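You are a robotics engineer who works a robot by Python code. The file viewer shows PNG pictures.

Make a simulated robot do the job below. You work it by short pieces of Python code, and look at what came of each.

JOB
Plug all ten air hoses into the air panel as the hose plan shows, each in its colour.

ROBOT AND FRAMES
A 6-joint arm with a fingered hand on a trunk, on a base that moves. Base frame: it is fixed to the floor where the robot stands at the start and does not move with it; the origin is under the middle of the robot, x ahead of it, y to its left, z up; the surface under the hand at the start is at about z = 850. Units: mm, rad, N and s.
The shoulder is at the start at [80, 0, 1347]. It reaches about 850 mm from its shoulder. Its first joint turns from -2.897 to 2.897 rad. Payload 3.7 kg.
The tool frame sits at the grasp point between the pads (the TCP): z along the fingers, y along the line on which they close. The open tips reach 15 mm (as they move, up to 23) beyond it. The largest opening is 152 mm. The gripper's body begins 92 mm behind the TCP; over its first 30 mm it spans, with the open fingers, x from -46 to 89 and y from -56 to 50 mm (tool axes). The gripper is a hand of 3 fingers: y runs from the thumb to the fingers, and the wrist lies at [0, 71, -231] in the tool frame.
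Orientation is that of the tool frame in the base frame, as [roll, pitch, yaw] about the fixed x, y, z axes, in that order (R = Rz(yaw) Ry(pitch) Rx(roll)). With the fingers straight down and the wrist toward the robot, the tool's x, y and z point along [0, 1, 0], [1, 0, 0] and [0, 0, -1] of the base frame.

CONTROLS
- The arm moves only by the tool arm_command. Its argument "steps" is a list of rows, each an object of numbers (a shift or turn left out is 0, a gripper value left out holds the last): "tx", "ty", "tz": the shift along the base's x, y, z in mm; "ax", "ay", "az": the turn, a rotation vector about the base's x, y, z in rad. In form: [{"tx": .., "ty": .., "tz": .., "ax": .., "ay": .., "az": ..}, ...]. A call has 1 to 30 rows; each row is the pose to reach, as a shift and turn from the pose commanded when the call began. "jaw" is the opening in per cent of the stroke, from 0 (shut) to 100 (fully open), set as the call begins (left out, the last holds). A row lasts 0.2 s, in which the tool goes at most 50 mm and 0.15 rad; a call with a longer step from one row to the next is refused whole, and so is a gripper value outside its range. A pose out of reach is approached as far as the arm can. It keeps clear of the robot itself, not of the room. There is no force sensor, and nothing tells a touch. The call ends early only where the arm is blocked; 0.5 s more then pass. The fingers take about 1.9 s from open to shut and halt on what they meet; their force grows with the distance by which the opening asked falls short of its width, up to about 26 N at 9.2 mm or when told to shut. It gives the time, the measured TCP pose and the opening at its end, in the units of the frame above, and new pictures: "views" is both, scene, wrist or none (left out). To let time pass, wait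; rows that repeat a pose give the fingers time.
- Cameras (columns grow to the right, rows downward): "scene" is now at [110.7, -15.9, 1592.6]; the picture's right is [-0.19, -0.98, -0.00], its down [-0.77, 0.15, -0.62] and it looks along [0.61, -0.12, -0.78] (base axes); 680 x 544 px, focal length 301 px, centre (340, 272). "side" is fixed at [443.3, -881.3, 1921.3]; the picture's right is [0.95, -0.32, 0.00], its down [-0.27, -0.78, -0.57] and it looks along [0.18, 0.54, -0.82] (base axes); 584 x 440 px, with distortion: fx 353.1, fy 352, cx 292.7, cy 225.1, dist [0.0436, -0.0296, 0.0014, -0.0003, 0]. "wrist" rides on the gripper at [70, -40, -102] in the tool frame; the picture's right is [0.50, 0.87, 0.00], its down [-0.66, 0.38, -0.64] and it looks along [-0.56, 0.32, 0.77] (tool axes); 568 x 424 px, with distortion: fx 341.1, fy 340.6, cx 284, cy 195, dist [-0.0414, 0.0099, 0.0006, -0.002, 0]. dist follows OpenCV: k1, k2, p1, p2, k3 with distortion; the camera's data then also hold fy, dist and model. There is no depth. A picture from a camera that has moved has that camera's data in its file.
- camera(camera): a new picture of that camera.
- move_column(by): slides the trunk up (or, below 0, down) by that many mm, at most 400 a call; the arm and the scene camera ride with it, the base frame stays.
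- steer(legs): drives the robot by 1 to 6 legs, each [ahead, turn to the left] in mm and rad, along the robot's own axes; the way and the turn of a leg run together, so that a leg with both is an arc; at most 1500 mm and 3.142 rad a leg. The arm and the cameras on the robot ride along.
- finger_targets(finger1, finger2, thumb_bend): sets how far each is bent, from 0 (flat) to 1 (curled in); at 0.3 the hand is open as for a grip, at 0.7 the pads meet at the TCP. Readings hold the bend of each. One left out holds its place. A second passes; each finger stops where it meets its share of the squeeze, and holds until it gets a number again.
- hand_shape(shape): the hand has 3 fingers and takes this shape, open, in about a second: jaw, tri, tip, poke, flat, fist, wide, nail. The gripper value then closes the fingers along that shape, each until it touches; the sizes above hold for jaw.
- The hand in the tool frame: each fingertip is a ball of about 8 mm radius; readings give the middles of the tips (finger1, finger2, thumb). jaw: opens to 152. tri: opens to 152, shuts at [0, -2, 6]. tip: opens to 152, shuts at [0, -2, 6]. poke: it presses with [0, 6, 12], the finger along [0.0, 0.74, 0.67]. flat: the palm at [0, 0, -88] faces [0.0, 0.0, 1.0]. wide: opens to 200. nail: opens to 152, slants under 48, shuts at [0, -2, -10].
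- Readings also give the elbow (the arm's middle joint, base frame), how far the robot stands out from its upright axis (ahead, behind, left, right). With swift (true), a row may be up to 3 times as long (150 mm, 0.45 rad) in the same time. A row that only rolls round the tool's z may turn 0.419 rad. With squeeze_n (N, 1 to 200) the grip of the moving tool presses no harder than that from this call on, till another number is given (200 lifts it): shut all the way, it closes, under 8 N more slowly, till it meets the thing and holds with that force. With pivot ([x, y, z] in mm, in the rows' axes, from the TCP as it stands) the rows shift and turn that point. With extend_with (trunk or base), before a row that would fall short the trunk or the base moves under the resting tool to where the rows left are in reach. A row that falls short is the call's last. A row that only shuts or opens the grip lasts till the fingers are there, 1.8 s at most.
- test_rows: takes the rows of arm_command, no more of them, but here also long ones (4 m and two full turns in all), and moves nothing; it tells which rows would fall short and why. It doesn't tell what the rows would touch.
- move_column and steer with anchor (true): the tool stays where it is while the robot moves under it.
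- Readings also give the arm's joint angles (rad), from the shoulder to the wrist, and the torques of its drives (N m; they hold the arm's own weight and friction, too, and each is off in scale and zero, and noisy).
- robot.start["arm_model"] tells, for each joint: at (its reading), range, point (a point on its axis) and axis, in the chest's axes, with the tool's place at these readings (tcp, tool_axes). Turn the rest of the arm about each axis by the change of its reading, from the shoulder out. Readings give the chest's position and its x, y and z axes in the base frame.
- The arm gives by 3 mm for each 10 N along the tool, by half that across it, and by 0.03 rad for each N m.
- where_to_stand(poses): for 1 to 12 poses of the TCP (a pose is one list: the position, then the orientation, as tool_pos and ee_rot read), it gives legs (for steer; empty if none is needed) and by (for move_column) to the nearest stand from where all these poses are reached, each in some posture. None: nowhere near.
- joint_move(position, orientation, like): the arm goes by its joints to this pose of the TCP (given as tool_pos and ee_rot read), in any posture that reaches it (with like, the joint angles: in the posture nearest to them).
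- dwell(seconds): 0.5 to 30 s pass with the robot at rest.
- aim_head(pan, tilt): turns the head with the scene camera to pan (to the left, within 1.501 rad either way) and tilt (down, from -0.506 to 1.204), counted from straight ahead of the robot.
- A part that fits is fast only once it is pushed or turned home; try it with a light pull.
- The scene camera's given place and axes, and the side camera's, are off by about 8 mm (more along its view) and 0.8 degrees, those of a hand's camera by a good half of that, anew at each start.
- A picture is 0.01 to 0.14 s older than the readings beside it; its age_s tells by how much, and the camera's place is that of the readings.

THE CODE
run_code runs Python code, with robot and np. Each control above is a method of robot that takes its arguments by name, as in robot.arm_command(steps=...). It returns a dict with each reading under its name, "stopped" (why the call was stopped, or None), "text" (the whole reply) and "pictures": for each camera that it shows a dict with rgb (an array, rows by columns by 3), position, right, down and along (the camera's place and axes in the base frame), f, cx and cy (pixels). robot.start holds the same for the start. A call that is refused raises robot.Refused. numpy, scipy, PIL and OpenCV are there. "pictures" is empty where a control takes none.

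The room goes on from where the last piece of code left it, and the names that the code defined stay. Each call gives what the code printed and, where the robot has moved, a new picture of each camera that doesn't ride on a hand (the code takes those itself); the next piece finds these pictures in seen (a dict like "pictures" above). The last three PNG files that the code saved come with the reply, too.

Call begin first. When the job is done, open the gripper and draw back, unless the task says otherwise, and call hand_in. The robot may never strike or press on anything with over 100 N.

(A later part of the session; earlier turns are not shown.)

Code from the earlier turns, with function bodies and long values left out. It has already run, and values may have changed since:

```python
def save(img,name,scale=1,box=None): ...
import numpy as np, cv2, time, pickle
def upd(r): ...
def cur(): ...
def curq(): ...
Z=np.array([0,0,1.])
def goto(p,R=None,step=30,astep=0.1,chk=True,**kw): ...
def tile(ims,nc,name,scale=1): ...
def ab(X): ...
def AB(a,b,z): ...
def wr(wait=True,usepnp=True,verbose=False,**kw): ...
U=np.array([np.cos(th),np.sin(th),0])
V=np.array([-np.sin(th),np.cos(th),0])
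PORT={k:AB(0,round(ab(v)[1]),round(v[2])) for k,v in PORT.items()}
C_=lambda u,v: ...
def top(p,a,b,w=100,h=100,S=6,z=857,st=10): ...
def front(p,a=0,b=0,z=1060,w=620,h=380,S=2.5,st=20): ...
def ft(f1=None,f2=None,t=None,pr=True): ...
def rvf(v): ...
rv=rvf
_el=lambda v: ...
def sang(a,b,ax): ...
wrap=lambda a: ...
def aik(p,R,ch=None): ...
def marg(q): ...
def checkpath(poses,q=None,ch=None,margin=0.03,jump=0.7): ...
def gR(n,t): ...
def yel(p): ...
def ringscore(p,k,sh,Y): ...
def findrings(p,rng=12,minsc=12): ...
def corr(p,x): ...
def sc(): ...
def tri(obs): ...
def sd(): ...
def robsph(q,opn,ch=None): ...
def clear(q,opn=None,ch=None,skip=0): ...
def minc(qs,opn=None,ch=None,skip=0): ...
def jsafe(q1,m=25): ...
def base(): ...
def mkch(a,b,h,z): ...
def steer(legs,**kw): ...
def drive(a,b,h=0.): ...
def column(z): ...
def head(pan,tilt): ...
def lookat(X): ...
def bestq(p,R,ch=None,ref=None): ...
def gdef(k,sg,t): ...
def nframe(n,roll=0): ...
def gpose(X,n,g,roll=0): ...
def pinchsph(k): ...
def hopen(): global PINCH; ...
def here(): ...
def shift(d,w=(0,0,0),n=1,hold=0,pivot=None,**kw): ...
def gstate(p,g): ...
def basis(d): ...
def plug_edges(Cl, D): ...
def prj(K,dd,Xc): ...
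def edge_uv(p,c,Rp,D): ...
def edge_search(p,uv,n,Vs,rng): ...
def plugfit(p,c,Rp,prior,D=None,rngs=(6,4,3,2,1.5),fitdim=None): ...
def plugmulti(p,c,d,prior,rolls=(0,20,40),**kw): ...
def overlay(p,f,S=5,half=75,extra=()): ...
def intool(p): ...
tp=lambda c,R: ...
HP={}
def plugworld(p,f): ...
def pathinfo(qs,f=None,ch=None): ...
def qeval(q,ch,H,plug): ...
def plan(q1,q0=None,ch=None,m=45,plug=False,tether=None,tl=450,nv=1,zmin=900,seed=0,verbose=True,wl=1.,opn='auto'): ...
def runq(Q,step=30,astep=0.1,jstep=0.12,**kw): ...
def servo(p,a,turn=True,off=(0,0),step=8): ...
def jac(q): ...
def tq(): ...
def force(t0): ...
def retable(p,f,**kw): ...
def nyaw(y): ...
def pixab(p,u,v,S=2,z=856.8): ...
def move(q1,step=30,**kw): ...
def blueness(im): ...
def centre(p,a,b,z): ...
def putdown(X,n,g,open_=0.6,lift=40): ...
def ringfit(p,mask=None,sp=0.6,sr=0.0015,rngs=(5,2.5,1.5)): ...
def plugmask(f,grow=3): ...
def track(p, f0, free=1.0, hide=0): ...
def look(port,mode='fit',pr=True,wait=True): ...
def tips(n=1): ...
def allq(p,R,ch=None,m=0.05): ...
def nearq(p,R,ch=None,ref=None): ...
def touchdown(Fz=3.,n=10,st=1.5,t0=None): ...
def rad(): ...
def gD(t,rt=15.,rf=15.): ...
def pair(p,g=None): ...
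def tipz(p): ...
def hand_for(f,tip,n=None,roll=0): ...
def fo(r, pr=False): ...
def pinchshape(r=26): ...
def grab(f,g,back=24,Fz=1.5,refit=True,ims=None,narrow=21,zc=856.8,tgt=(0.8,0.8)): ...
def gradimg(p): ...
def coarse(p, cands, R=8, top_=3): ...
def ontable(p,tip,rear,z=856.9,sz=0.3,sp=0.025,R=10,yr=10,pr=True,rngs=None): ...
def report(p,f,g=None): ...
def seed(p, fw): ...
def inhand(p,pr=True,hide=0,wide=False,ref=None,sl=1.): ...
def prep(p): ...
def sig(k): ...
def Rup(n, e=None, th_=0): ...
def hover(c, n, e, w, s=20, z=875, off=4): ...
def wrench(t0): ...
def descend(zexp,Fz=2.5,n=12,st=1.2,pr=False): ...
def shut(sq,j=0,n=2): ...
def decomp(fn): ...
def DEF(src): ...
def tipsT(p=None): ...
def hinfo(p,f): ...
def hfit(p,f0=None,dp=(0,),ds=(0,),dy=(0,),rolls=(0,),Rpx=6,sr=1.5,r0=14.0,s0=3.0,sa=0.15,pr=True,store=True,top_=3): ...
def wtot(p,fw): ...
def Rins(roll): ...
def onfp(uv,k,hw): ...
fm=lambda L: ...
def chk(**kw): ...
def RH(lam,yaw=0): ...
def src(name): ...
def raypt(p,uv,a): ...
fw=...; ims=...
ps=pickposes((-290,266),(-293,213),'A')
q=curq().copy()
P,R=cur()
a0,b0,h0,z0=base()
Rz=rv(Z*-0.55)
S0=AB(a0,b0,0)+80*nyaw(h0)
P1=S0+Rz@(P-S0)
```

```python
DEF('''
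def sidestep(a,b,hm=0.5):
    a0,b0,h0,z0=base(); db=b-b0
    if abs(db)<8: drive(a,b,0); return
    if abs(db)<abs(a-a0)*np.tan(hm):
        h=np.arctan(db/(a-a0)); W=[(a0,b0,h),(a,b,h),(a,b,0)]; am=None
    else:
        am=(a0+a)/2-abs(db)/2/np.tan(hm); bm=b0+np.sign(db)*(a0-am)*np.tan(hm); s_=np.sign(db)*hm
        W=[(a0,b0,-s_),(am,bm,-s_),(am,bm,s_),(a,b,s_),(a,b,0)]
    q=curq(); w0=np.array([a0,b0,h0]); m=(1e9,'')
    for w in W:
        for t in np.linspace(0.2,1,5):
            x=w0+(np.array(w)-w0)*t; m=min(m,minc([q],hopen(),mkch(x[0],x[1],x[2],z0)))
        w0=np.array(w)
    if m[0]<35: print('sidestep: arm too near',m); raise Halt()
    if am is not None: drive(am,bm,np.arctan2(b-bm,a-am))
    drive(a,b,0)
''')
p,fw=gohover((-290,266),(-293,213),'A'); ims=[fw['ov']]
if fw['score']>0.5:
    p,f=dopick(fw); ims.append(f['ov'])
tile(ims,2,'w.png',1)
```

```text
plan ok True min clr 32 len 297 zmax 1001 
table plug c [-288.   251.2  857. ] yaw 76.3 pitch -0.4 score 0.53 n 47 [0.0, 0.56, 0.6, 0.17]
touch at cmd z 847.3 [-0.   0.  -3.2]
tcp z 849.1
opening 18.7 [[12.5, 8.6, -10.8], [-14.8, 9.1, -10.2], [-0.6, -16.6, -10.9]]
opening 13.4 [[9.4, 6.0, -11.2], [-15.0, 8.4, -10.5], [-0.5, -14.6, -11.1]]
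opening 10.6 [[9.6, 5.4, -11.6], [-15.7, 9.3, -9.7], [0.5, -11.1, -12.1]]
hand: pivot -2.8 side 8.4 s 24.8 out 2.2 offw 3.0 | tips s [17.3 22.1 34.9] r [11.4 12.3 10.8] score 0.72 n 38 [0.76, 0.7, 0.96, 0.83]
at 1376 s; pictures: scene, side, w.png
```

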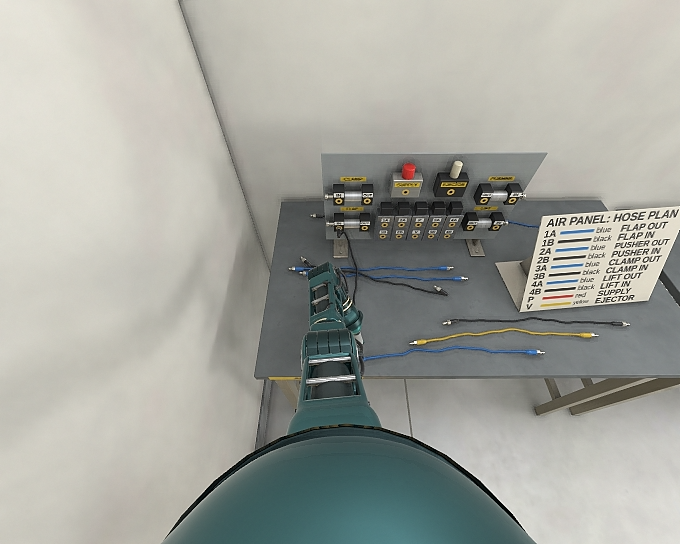

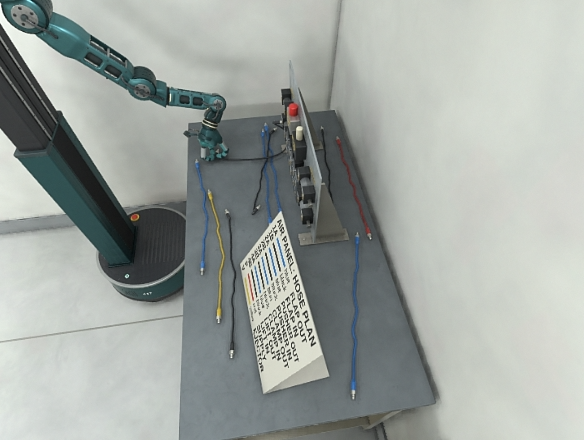

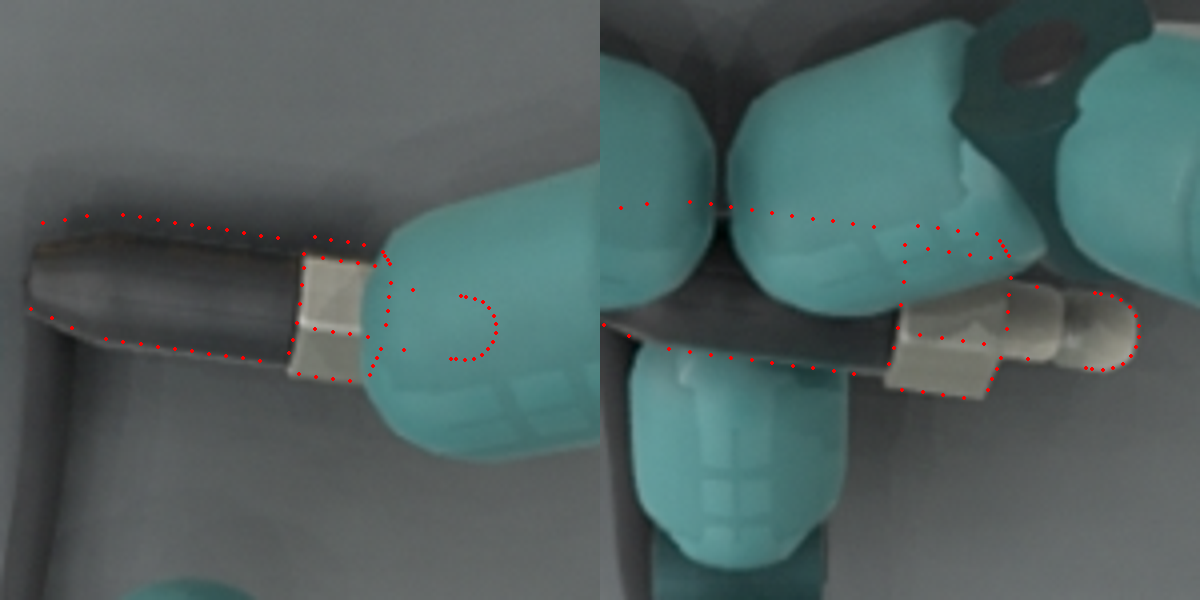

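```python
shift(20*Z,n=2)
poses=[(AB(-285,215,905),RL(-125,20)),(AB(-280,180,925),RH(35))]
via(poses)
toa(-655); print(base(),ab(cur()[0]))
via([(AB(-100,120,935),RH(35)),(AB(-70,104,935),RH(35))])
p=wr(usepnp=False); save(p['rgb'],'w.png',1.5); print(curq())
```

```text
(np.float64(-653.3855968585075), np.float64(240.46740942300303), np.float64(-0.0022689923822873936), np.float64(1467.3)) [-153.688  177.713  925.1  ]
[ 0.304  0.469  1.176 -0.026 -1.728 -0.307]
at 1384 s; pictures: scene, side, w.png
```

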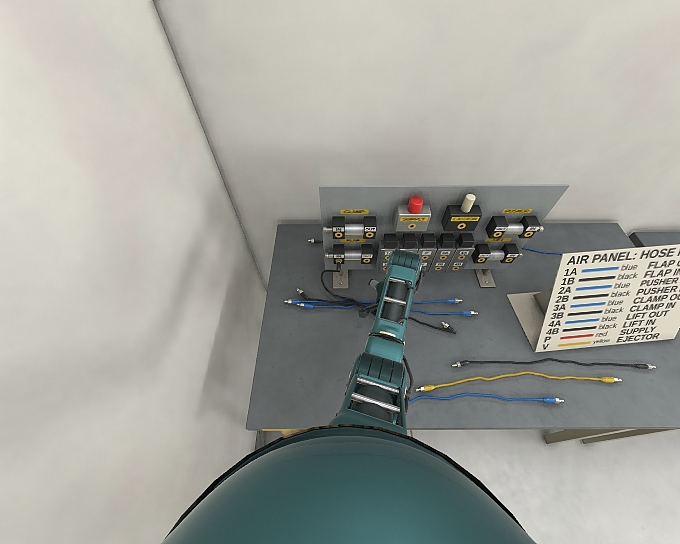

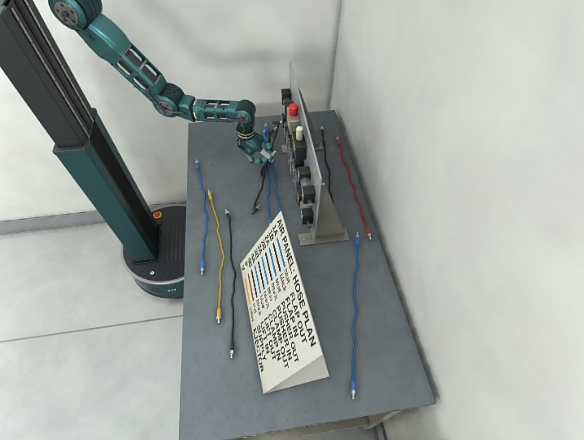

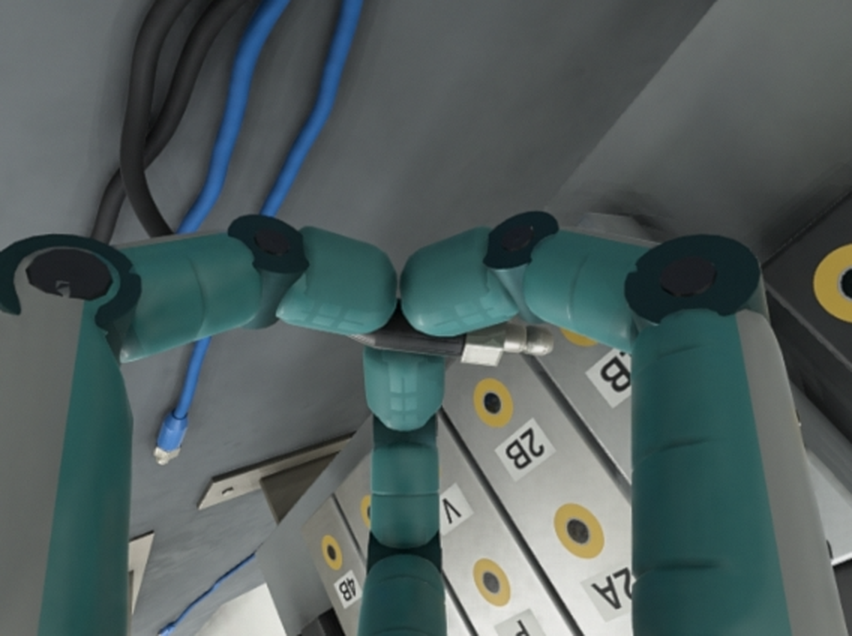

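```python
DEF('''
def topinch(sq=18,t=0.42):
    shut(sq,n=3); ft(t=t)
    p=wr(usepnp=False); f0=HP['f']
    f=pfit(p,f0,2); return p,f
''')
p,f=topinch()
tile([p['rgb'],f['ov'][88:512,16:584]],2,'w.png',1.2)
```

```text
opening 9.2 [[7.8, 5.2, -11.2], [-15.0, 9.0, -9.3], [0.5, -11.1, -12.1]]
{'thumb_bend': 0.42} bend [0.74, 0.71, 0.37] tips [[8.6, 4.7, -10.2], [-15.5, 9.5, -7.4], [0.1, -54.9, 0.1]] open 46.9
pinch: phi -0.9 side 5.0 s 20.0 out 2.4 ox -0.7 gap 24.7 score 0.81
at 1387 s; pictures: scene, side, w.png
```

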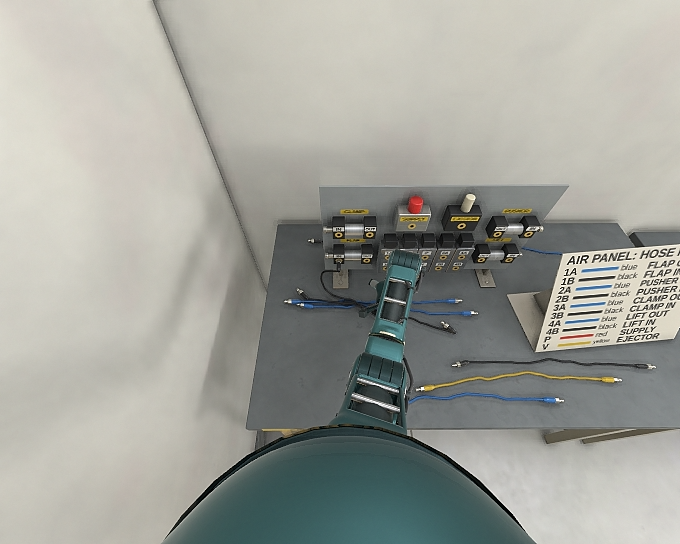

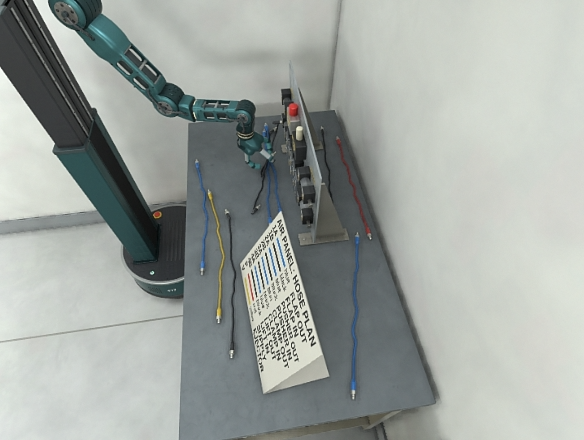

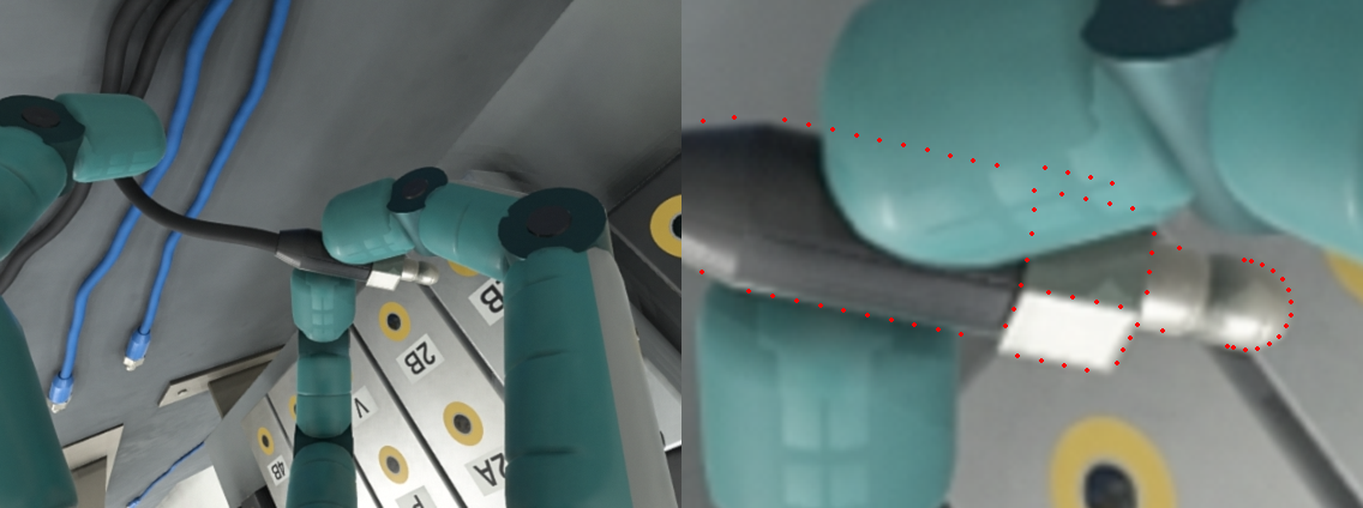

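```python
DEF('''
def Rport(f,lam,roll=0): return rv(U*np.radians(roll))@Rpin(f,lam,-f['sd'])
def aimlook(port,refit=True,wide=0):
    p=wr(usepnp=False); f=HP['f']
    if refit: f=pfit(p,f,wide,s0=2,sa=0.08)
    ringfit(p,plugmask(f)); p['e']=ab(p['tp']+p['tR']@tipT(f))-ab(PORT[port]); dw=p['tR']@f['d']; p['dw']=dw
    print('  ball',p['e'].round(2),'yaw %.1f pitch %.1f'%(np.degrees(np.arcsin(dw@V)),np.degrees(np.arcsin(dw[2]))),'rings',p.get('nr'),np.round(p.get('dx',np.zeros(3))[:3],1))
    p['w']=wire(p,f,S=4,port=port,half=70); return p
''')
f=HP['f']; R=Rport(f,35); P=PORT['1B']-8*U-R@tipT(f); print('handa',handa(P,R))
goto(P-15*U,R,step=10); goto(P,R,step=5,hold=2)
p=aimlook('1B'); ims=[p['w']]
e=p['e']; shift((-5-e[0])*U-e[1]*V-e[2]*Z,n=2,hold=2)
p=aimlook('1B'); ims.append(p['w'])
tile(ims,2,'w.png',1)
```

```text
handa -5.41493818093549
pinch: phi -0.8 side 6.4 s 19.9 out 1.9 ox -0.6 gap 24.7 score 0.73
  ball [-8.62  1.12 -0.29] yaw 1.9 pitch 35.4 rings 192 [ 0.1  0.6 -0.2]
pinch: phi -0.4 side 6.3 s 19.7 out 1.6 ox -0.4 gap 24.7 score 0.79
  ball [-5.09 -0.03  0.46] yaw 1.8 pitch 35.0 rings 183 [ 0.3  0.1 -0.2]
at 1391 s; pictures: scene, side, w.png
```

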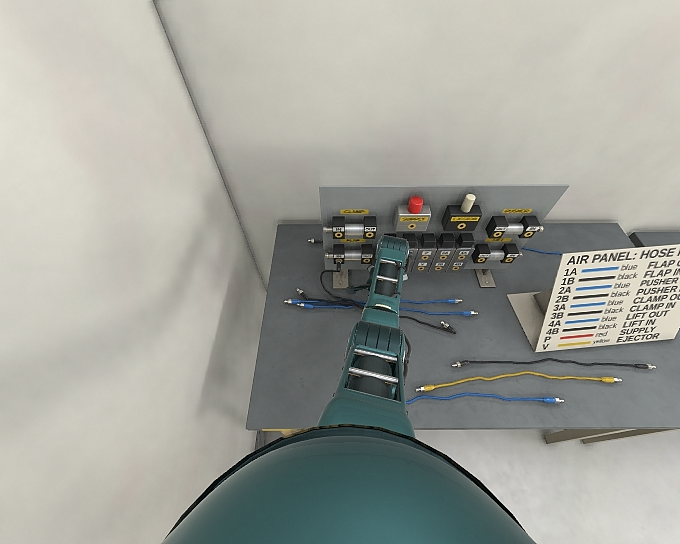

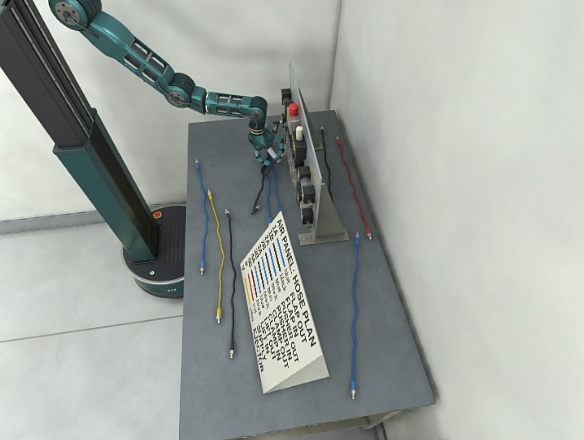

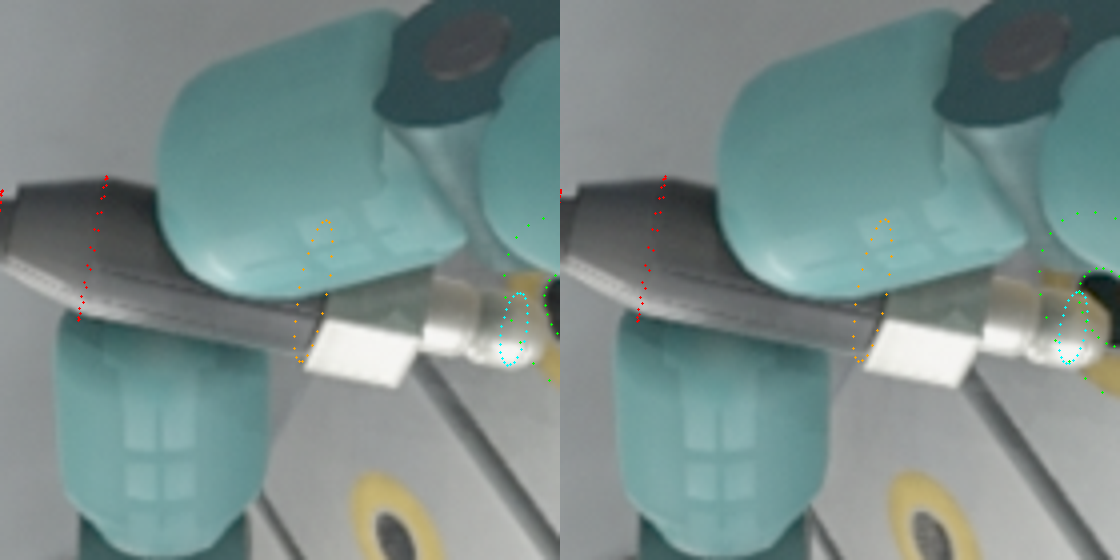

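```python
f=HP['f']; T=tipsT()
for lam in (35,40,45,50):
    out=[]
    for yaw in (-6,0,6,12):
        R=Rpin(f,lam,yaw); P=PORT['1B']+0.5*U-R@tipT(f); s_,i=support(R.T@U,T); 
        g=repiv(f,lam); P2=PORT['1B']+14*U-R@tipP(g)
        out.append('%5.1f(%d) end %5.1f'%(ab(P)[0]+s_,i,handa(P2,R)))
    print(lam,' | '.join(out))
print(fjoints(T))
```

```text
35   4.3(2) end   9.3 |  -0.6(2) end   4.3 |  -5.5(2) end  -0.5 |  -6.8(5) end  -1.6
40   2.1(2) end   5.5 |  -2.8(2) end   0.6 |  -6.7(1) end  -3.2 |  -6.6(5) end  -3.0
45   0.0(2) end   1.7 |  -4.0(1) end  -2.3 |  -6.4(1) end  -4.6 |  -6.3(5) end  -4.3
50  -1.2(1) end  -1.4 |  -3.6(1) end  -3.9 |  -6.0(1) end  -6.2 |  -5.8(5) end  -5.7
[(0, np.float64(13.297818472546172), np.float64(-11.2), 8.5, 2), (0, np.float64(31.797818472546172), np.float64(-18.0), 8, 9), (0, np.float64(57.07615463029127), np.float64(-42.207555041681445), 10.5, 9), (0, 37, -88, 12, 11), (1, np.float64(21.6733937586588), np.float64(-8.4), 8.5, 2), (1, np.float64(40.173393758658804), np.float64(-18.0), 8, 9), (1, np.float64(62.47380565947778), np.float64(-44.97576002736181), 10.5, 9), (1, 37, -88, 12, 11), (2, np.float64(61.7), np.float64(-0.09999999999999998), 8.5, 2), (2, np.float64(80.2), np.float64(-18.0), 8, 9), (2, np.float64(71.63093879502667), np.float64(-51.93480794207359), 10.5, 9), (2, 37, -88, 12, 11)]
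at 1391 s; pictures: none, as the robot has not moved
```

```python
f=HP['f']; R=Rpin(f,42,3); P=PORT['1B']-7*U-R@tipT(f)
goto(P,R,step=3,astep=0.03,hold=2)
p=aimlook('1B'); e=p['e']; shift((-4-e[0])*U-e[1]*V-e[2]*Z,n=2,hold=2)
upd(robot.dwell(seconds=0.5)); t0=tq(); ims=[]
DEF('''
def ballview(p,port,S=5,half=45):
    m=proj(p,PORT[port]-6*U)[0]; x0=int(m[0]-half); y0=int(m[1]-half)
    I=Image.fromarray((255*(p['rgb']/255.)**0.8).astype(np.uint8)).crop((x0,y0,x0+2*half,y0+2*half)).resize((2*half*S,2*half*S),Image.BICUBIC); dr=ImageDraw.Draw(I)
    an=np.linspace(0,2*np.pi,24,endpoint=False); C=np.cos(an)[:,None]*V+np.sin(an)[:,None]*Z
    for X in (PORT[port]+RR_*C,PORT[port]+4*C):
        for u,v in (proj(p,X)-[x0,y0]+0.5)*S: dr.ellipse((u-1,v-1,u+1,v+1),fill='lime')
    return np.array(I)
''')
for i in range(6):
    p=aimlook('1B'); F=force(t0); print(i,'F %.1f %.1f %.1f'%(F@U,F@V,F[2])); ims.append(ballview(p,'1B'))
    if F@U>2.5 or i==5: break
    shift(1.5*U,hold=2)
tile(ims,3,'w.png',1)
```

```text
pinch: phi -0.7 side 6.3 s 19.8 out 1.8 ox -0.6 gap 24.7 score 0.78
  ball [-6.89 -0.6  -0.16] yaw 8.2 pitch 42.7 rings 162 [0.3 0.1 0. ]
pinch: phi -0.8 side 6.2 s 19.8 out 1.9 ox -0.6 gap 24.7 score 0.80
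  ball [-2.81  0.16  0.15] yaw 8.4 pitch 42.7 rings 168 [-0.1  0.2 -0.3]
0 F -0.0 0.0 0.1
pinch: phi -0.7 side 6.0 s 19.7 out 1.6 ox -0.4 gap 24.7 score 0.80
  ball [-2.01  0.17  0.13] yaw 8.3 pitch 42.6 rings 156 [ 0.7 -0.1 -0.2]
1 F 0.0 0.0 -0.1
pinch: phi -0.3 side 5.5 s 19.7 out 1.5 ox -0.4 gap 24.7 score 0.79
  ball [-0.95 -0.13 -0.06] yaw 7.8 pitch 42.3 rings 160 [ 0.9  0.  -0.2]
2 F 0.3 -0.0 -0.3
pinch: phi -0.3 side 3.9 s 19.9 out 1.8 ox -0.7 gap 24.7 score 0.76
  ball [ 1.62 -1.42 -0.14] yaw 6.2 pitch 42.4 rings 166 [0.2 0.1 0.3]
3 F 0.3 0.3 -0.3
pinch: phi -2.3 side 3.7 s 19.6 out 1.7 ox -0.5 gap 24.7 score 0.79
  ball [ 1.58 -1.53  0.31] yaw 5.9 pitch 44.5 rings 149 [ 0.7 -0.1 -0.1]
4 F 1.4 0.6 0.6
pinch: phi -4.3 side 3.8 s 19.7 out 1.7 ox -0.7 gap 24.4 score 0.80
  ball [ 2.07 -2.05  0.36] yaw 6.2 pitch 45.7 rings 158 [0.5 0.5 0.1]
5 F 2.7 1.0 2.0
at 1401 s; pictures: scene, side, w.png
```

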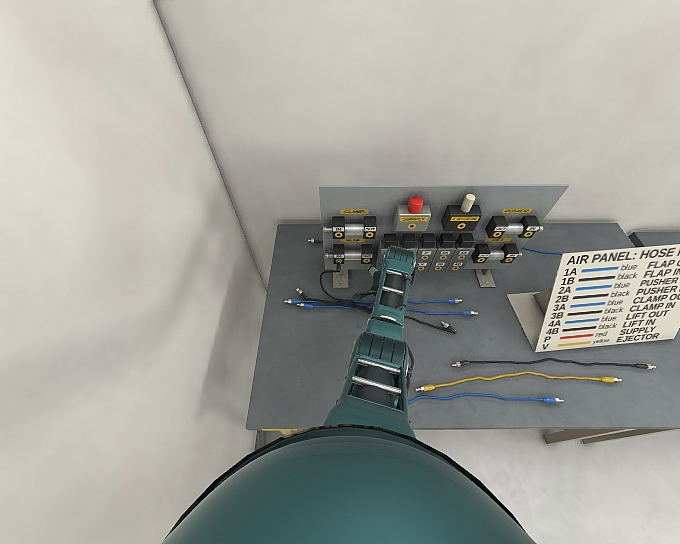

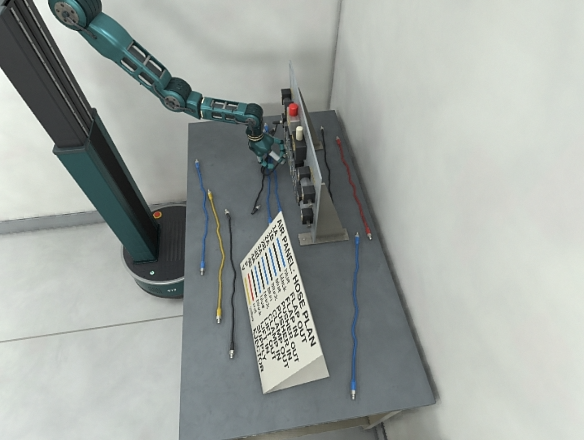

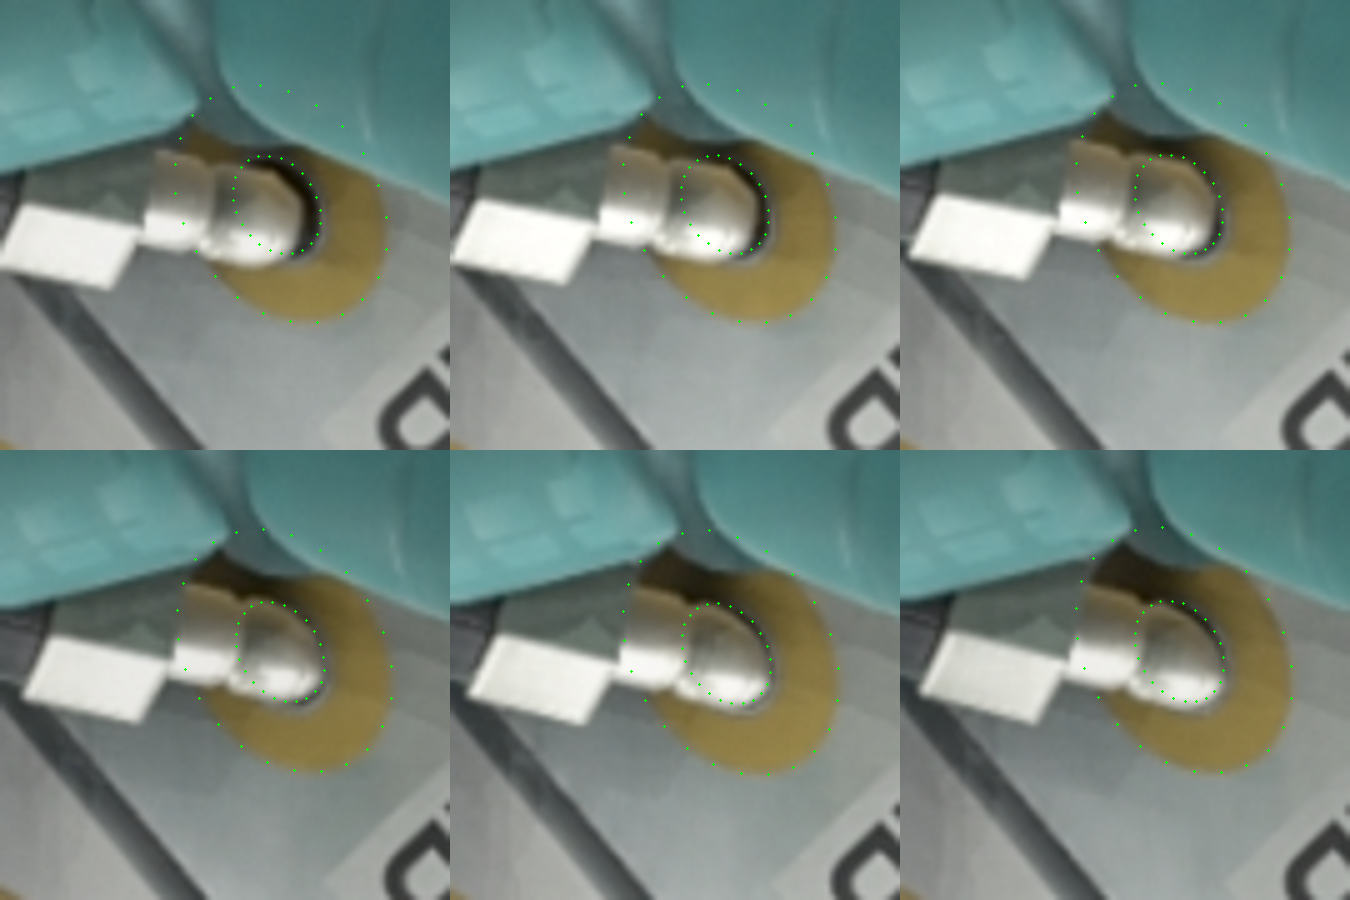

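```python
DEF('''
def slerp(d0,d1,t):
    w=np.arccos(np.clip(d0@d1,-1,1))
    return d0 if w<1e-4 else (np.sin((1-t)*w)*d0+np.sin(t*w)*d1)/np.sin(w)
def arc(port,t0,d0,L,n=9,Ft=3.5,k0=0,k1=None):
    ims=[]; th0=np.degrees(np.arccos(d0@U)); ex=lambda th:np.interp(th,[0,10,20,30,45],[3.5,2.6,1.5,0.7,0])
    pos=lambda t:ex(th0*(1-t))*U-L*slerp(d0,U,t); corr=0
    for i in range(k0,k1 or n):
        d=slerp(d0,U,(i+1)/n)
        shift(pos((i+1)/n)-pos(i/n)+corr*d,hold=2)
        p=wr(usepnp=False); ringfit(p,plugmask(HP['f'])); F=force(t0); Fa=F@d; T=tipsT(p)
        e=ab(p['tp']+p['tR']@T[:2].mean(0))-ab(PORT[port]); corr=float(np.clip((Ft-Fa)*0.35,-1,1))
        print('tilt %.0f pinch'%(th0*(1-(i+1)/n)),e.round(1),'|%.1f|'%np.linalg.norm(e),'F %.1f %.1f %.1f ax %.1f'%(F@U,F@V,F[2],Fa),'gap %.1f'%np.linalg.norm(T[0]-T[1]))
        ims.append(ballview(p,port,S=3,half=70))
    return p,ims
''')
f=HP['f']; d0=p['dw'].copy(); L=f['s']+10.6
p,ims=arc('1B',t0,d0,L,k1=5)
tile(ims,3,'w.png',1)
```

```text
tilt 41 pinch [-20.9  -4.  -19.2] |28.7| F 2.8 1.3 2.5 ax 3.9 gap 24.4
tilt 36 pinch [-22.7  -2.7 -17.4] |28.7| F 3.0 1.4 2.4 ax 4.0 gap 25.2
tilt 31 pinch [-24.1  -3.5 -14.6] |28.4| F 3.5 1.0 2.9 ax 4.5 gap 23.9
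tilt 26 pinch [-26.5  -1.9 -11.6] |29.0| F 3.9 0.9 2.0 ax 4.4 gap 22.8
tilt 21 pinch [-28.2  -1.8  -9.1] |29.6| F 4.0 0.8 1.8 ax 4.4 gap 22.9
at 1407 s; pictures: scene, side, w.png
```

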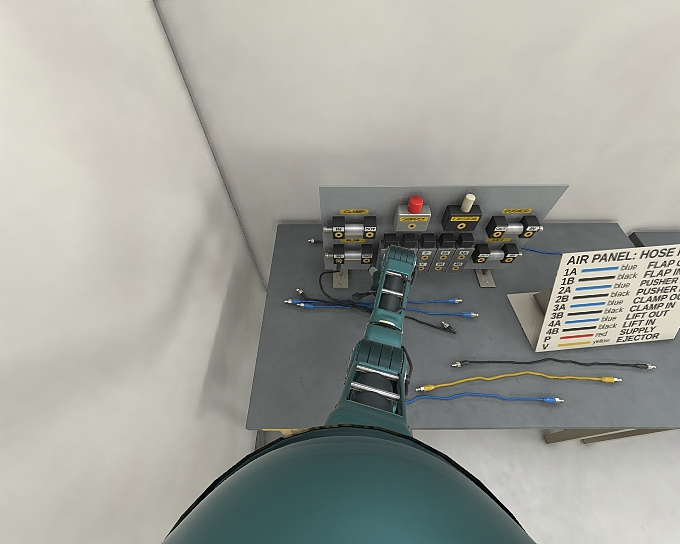

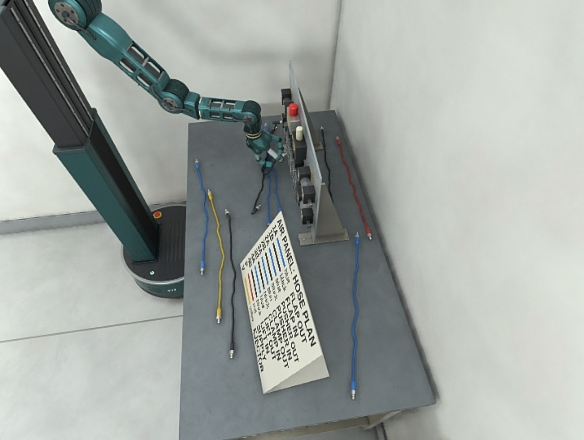

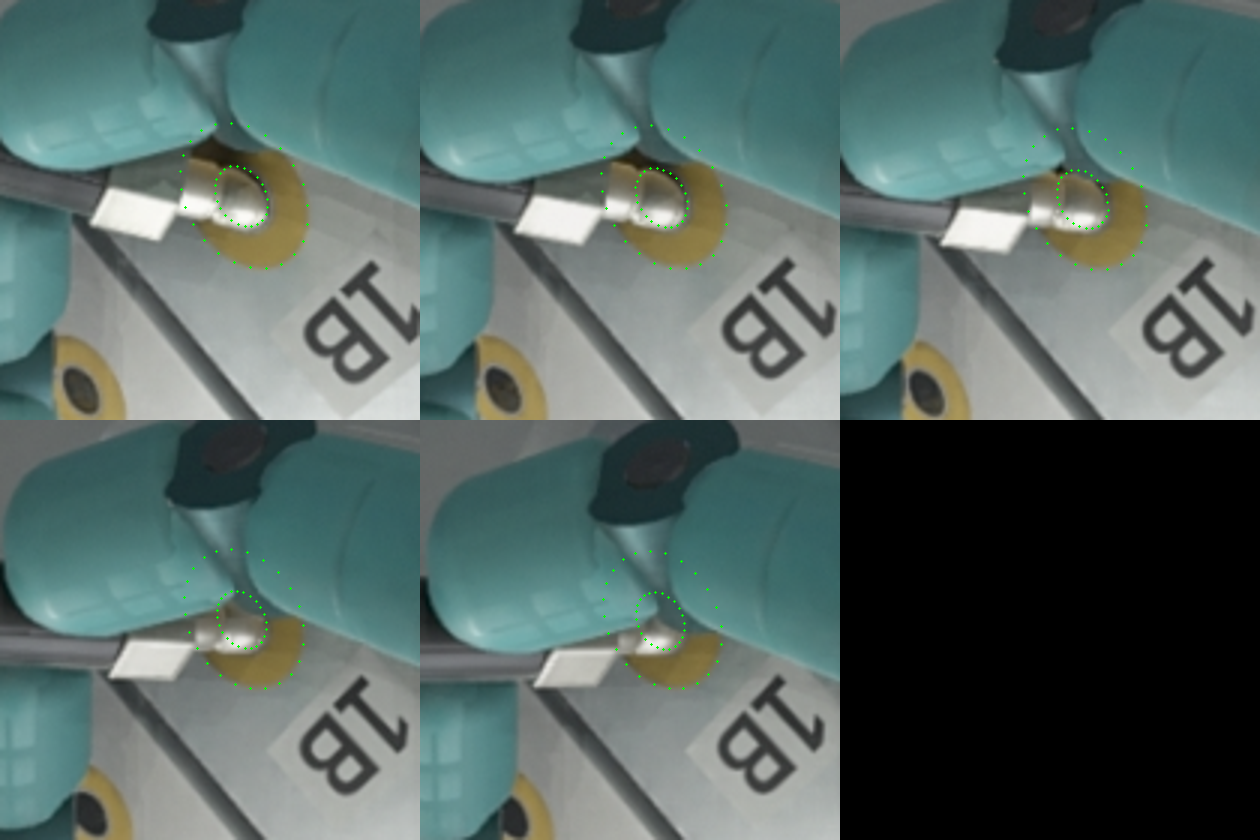

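```python
p,ims=arc('1B',t0,d0,L,k0=5,Ft=4.5)
HP['f']=repiv(f,42)
p=pstat('1B',t0); ims=[i_ for i_ in ims]+[p['w'][:420,:420]]
tile(ims,3,'w.png',1)
```

```text
tilt 15 pinch [-29.1  -1.   -7.1] |30.0| F 4.7 1.5 1.9 ax 5.1 gap 22.9
tilt 10 pinch [-29.2  -0.9  -4.6] |29.6| F 5.1 1.2 2.0 ax 5.4 gap 23.2
tilt 5 pinch [-29.8  -0.4  -1.9] |29.8| F 4.6 1.5 2.3 ax 4.8 gap 23.2
tilt 0 pinch [-28.3  -0.1   1.7] |28.4| F 2.3 2.1 2.3 ax 2.3 gap 23.2
pinch [-28.3  -0.1   1.7] depth~5.5 F 2.8 2.0 1.6 gap 23.2 [  8.1   4.1 -10.6 -14.3   9.6  -8.1]
at 1413 s; pictures: scene, side, w.png
```

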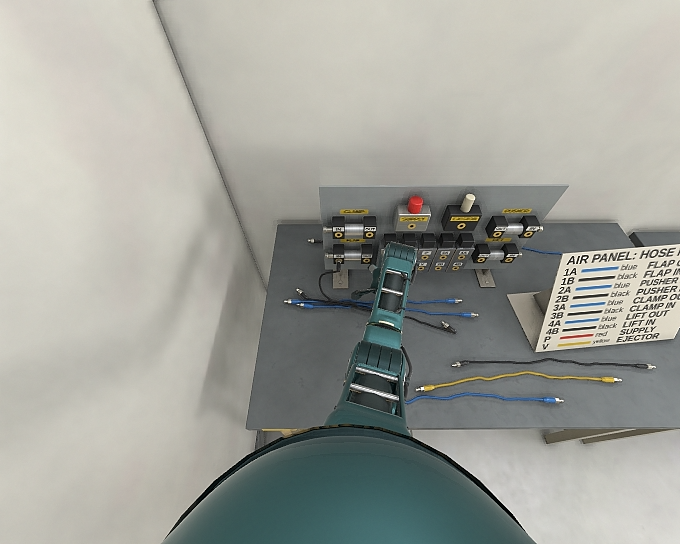

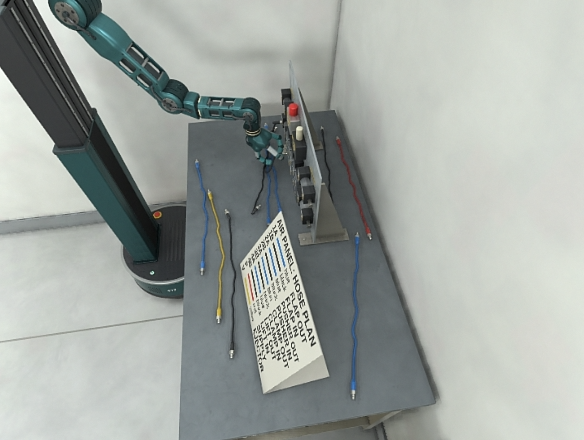

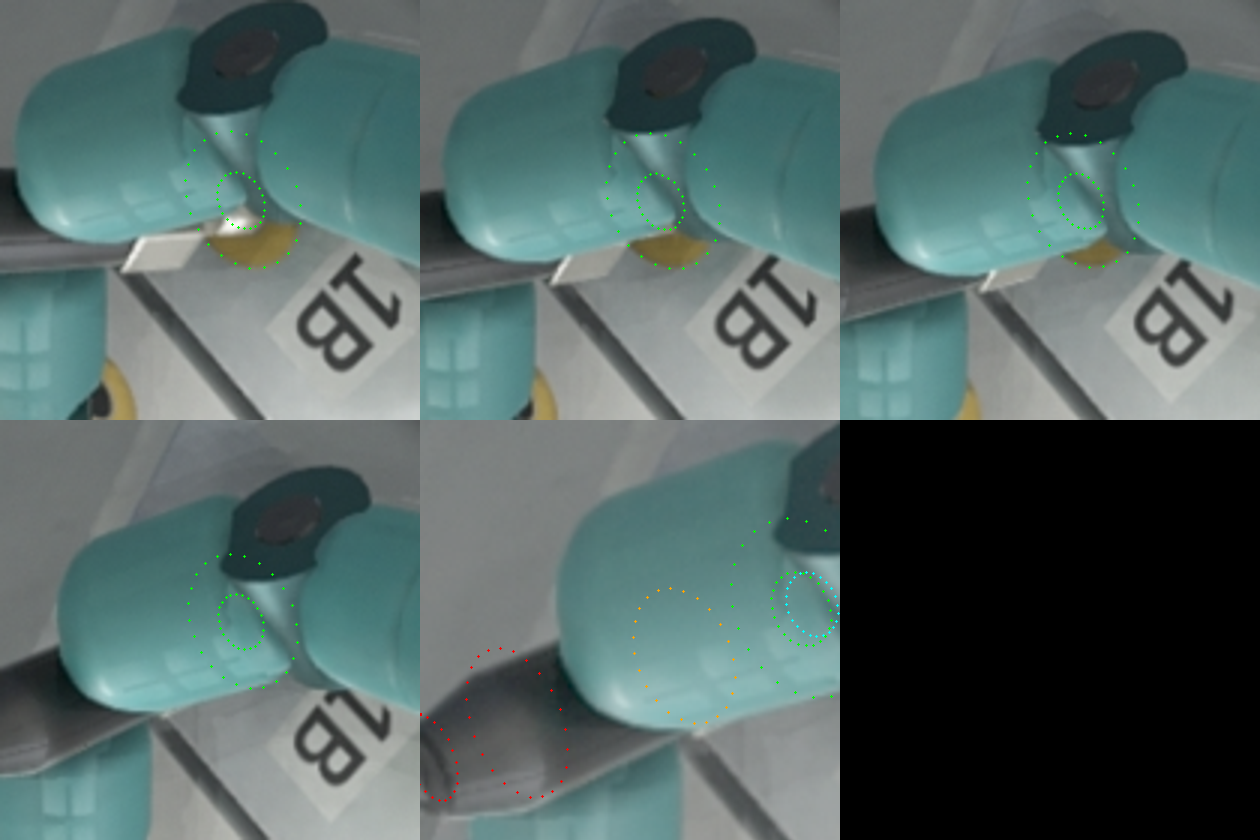

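```python
DEF('''
def press(port,t0,tgt=(0,1.8),Fmax=25,n=18,step=2.2):
    ims=[]; p=pstat(port,t0); prev=p; click=0
    for i in range(n):
        lat=np.clip(-0.5*(p['e'][1:]-np.array(tgt))-0.12*np.array([p['Fw'][1],p['Fw'][2]]),-1,1)
        shift(step*U+lat[0]*V+lat[1]*Z,hold=2); p=pstat(port,t0); ims.append(p['w'])
        if prev['Fw'][0]>11 and p['Fw'][0]<prev['Fw'][0]+0.3 and p['e'][0]-prev['e'][0]>1.5: click=i+1; print('  click')
        prev=p
        if p['Fw'][0]>Fmax or (click and (i+1>=click+2 or p['Fw'][0]>21)): break
    return p,ims,click
''')
p,ims,click=press('1B',t0)
tile(ims[-6:],3,'w.png',0.9)
```

```text
pinch [-28.3  -0.1   1.7] depth~5.5 F 2.7 2.1 1.7 gap 23.2 [  8.1   4.1 -10.6 -14.3   9.6  -8.1]
pinch [-27.8  -0.8   2. ] depth~6.0 F 4.9 2.4 1.6 gap 22.3 [  7.1   4.4 -11.4 -14.3   9.6  -8.1]
pinch [-26.4  -0.8   1.4] depth~7.3 F 6.6 2.8 1.0 gap 22.3 [  7.1   4.4 -11.4 -14.3   9.6  -8.1]
pinch [-24.6  -0.5   1.5] depth~9.2 F 6.6 2.9 0.9 gap 22.3 [  7.1   4.4 -11.4 -14.3   9.6  -8.1]
pinch [-24.4  -0.8   1.3] depth~9.4 F 8.7 2.3 1.6 gap 22.4 [  6.9   3.6 -12.2 -14.3   9.6  -8.1]
pinch [-23.7  -1.2   0.5] depth~10.1 F 11.8 3.4 1.5 gap 23.9 [  6.9   3.6 -12.2 -15.8   9.3  -7.5]
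pinch [-23.8  -1.6   1.2] depth~10.0 F 14.6 4.1 2.1 gap 24.3 [  6.9   3.6 -12.2 -16.4   9.6  -9.1]
pinch [-23.2  -1.8   1. ] depth~10.5 F 17.4 4.8 2.1 gap 24.3 [  6.9   3.6 -12.2 -16.4   9.6  -9.1]
pinch [-22.5  -1.3   1. ] depth~11.3 F 18.5 6.2 3.1 gap 25.0 [  7.7   3.9 -12.4 -16.4   9.6  -9.1]
pinch [-22.   -1.    0.8] depth~11.7 F 21.3 5.7 1.2 gap 24.1 [  7.7   3.9 -12.4 -15.6   9.6  -9.9]
pinch [-21.6  -1.2   0.6] depth~12.2 F 23.7 6.0 2.0 gap 24.1 [  7.7   3.9 -12.4 -15.6   9.6  -9.9]
pinch [-21.4  -1.4   0.6] depth~12.4 F 26.7 6.6 3.2 gap 24.1 [  7.7   3.9 -12.4 -15.6   9.6  -9.9]
at 1427 s; pictures: scene, side, w.png
```

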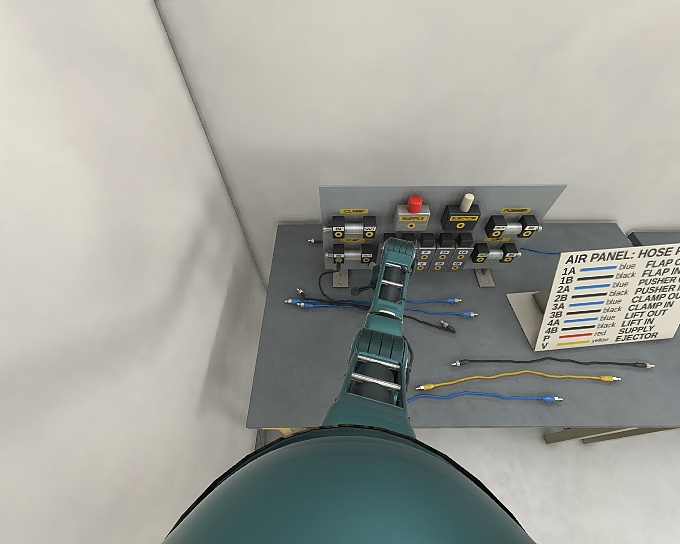

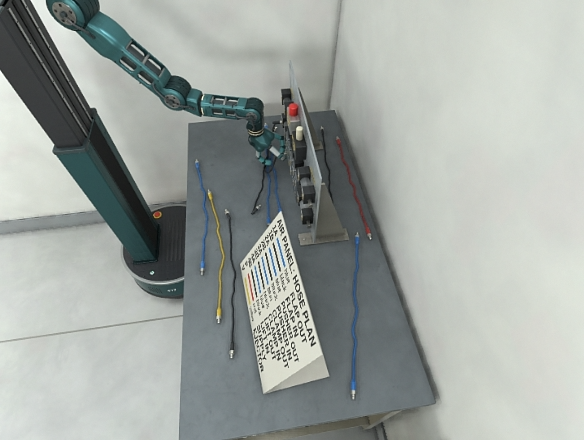

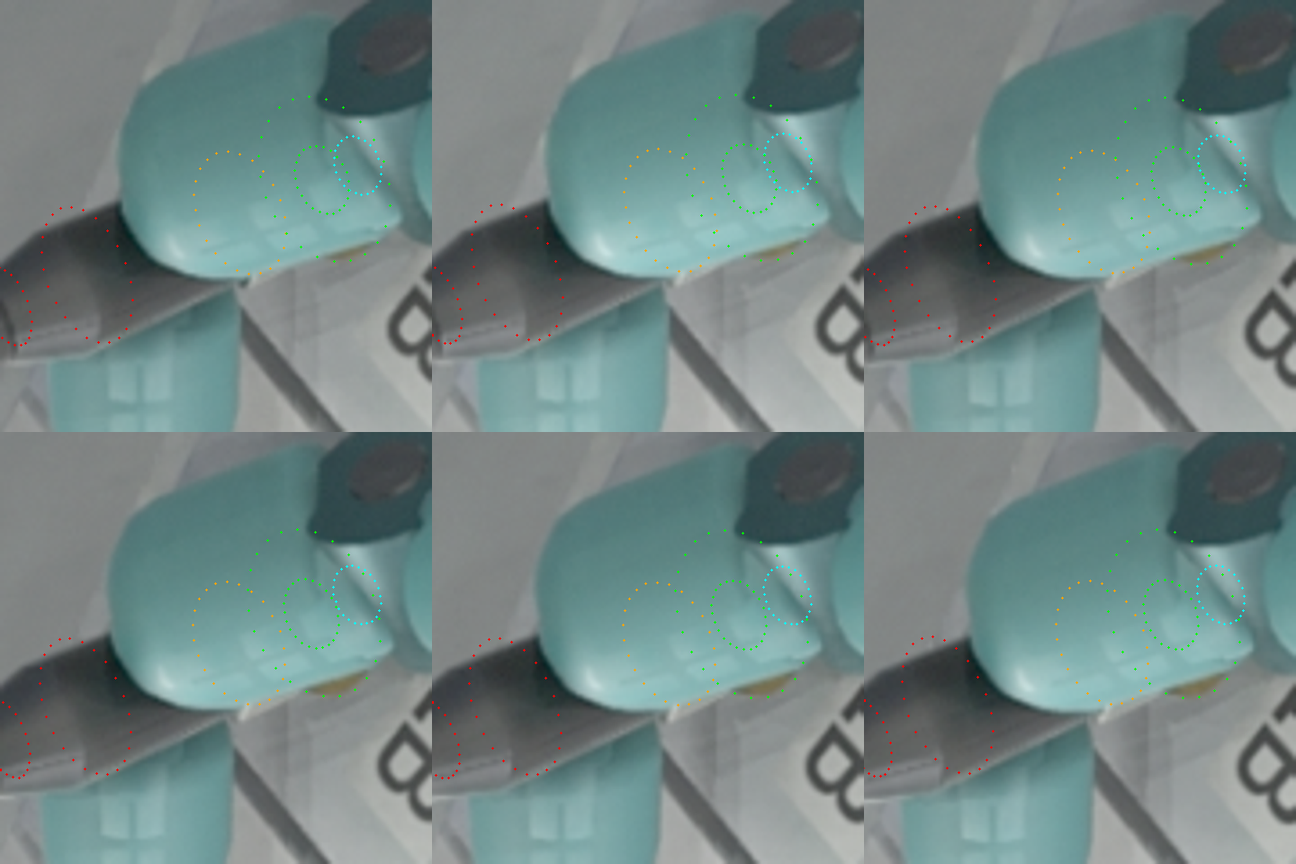

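```python
ims=[]
shift(-2*U,hold=1)
for i in range(6):
    p=pstat('1B',t0); ims.append(p['w'])
    if np.abs(p['Fw'][1:]).max()<1.0: break
    lat=np.clip(-0.35*p['Fw'][1:],-1.3,1.3); shift(lat[0]*V+lat[1]*Z,hold=2)
tile(ims[-6:],3,'w.png',0.9)
```

```text
pinch [-21.6  -1.3   0.7] depth~12.2 F 23.9 6.1 3.7 gap 24.1 [  7.7   3.9 -12.4 -15.6   9.6  -9.9]
pinch [-21.4  -1.3   0.5] depth~12.4 F 24.2 4.8 0.8 gap 24.1 [  7.7   3.9 -12.4 -15.6   9.6  -9.9]
pinch [-21.3  -1.4   0.5] depth~12.5 F 24.6 3.3 1.7 gap 24.1 [  7.7   3.9 -12.4 -15.6   9.6  -9.9]
pinch [-21.2  -1.8   0.2] depth~12.6 F 24.3 1.7 1.1 gap 24.2 [  7.7   3.9 -12.4 -15.9   9.2 -11.1]
pinch [-21.   -1.9   0.1] depth~12.7 F 23.8 1.4 0.2 gap 24.2 [  7.7   3.9 -12.4 -15.9   9.2 -11.1]
pinch [-21.   -2.1   0.2] depth~12.8 F 23.9 0.2 0.4 gap 24.2 [  7.7   3.9 -12.4 -15.9   9.2 -11.1]
at 1434 s; pictures: scene, side, w.png
```

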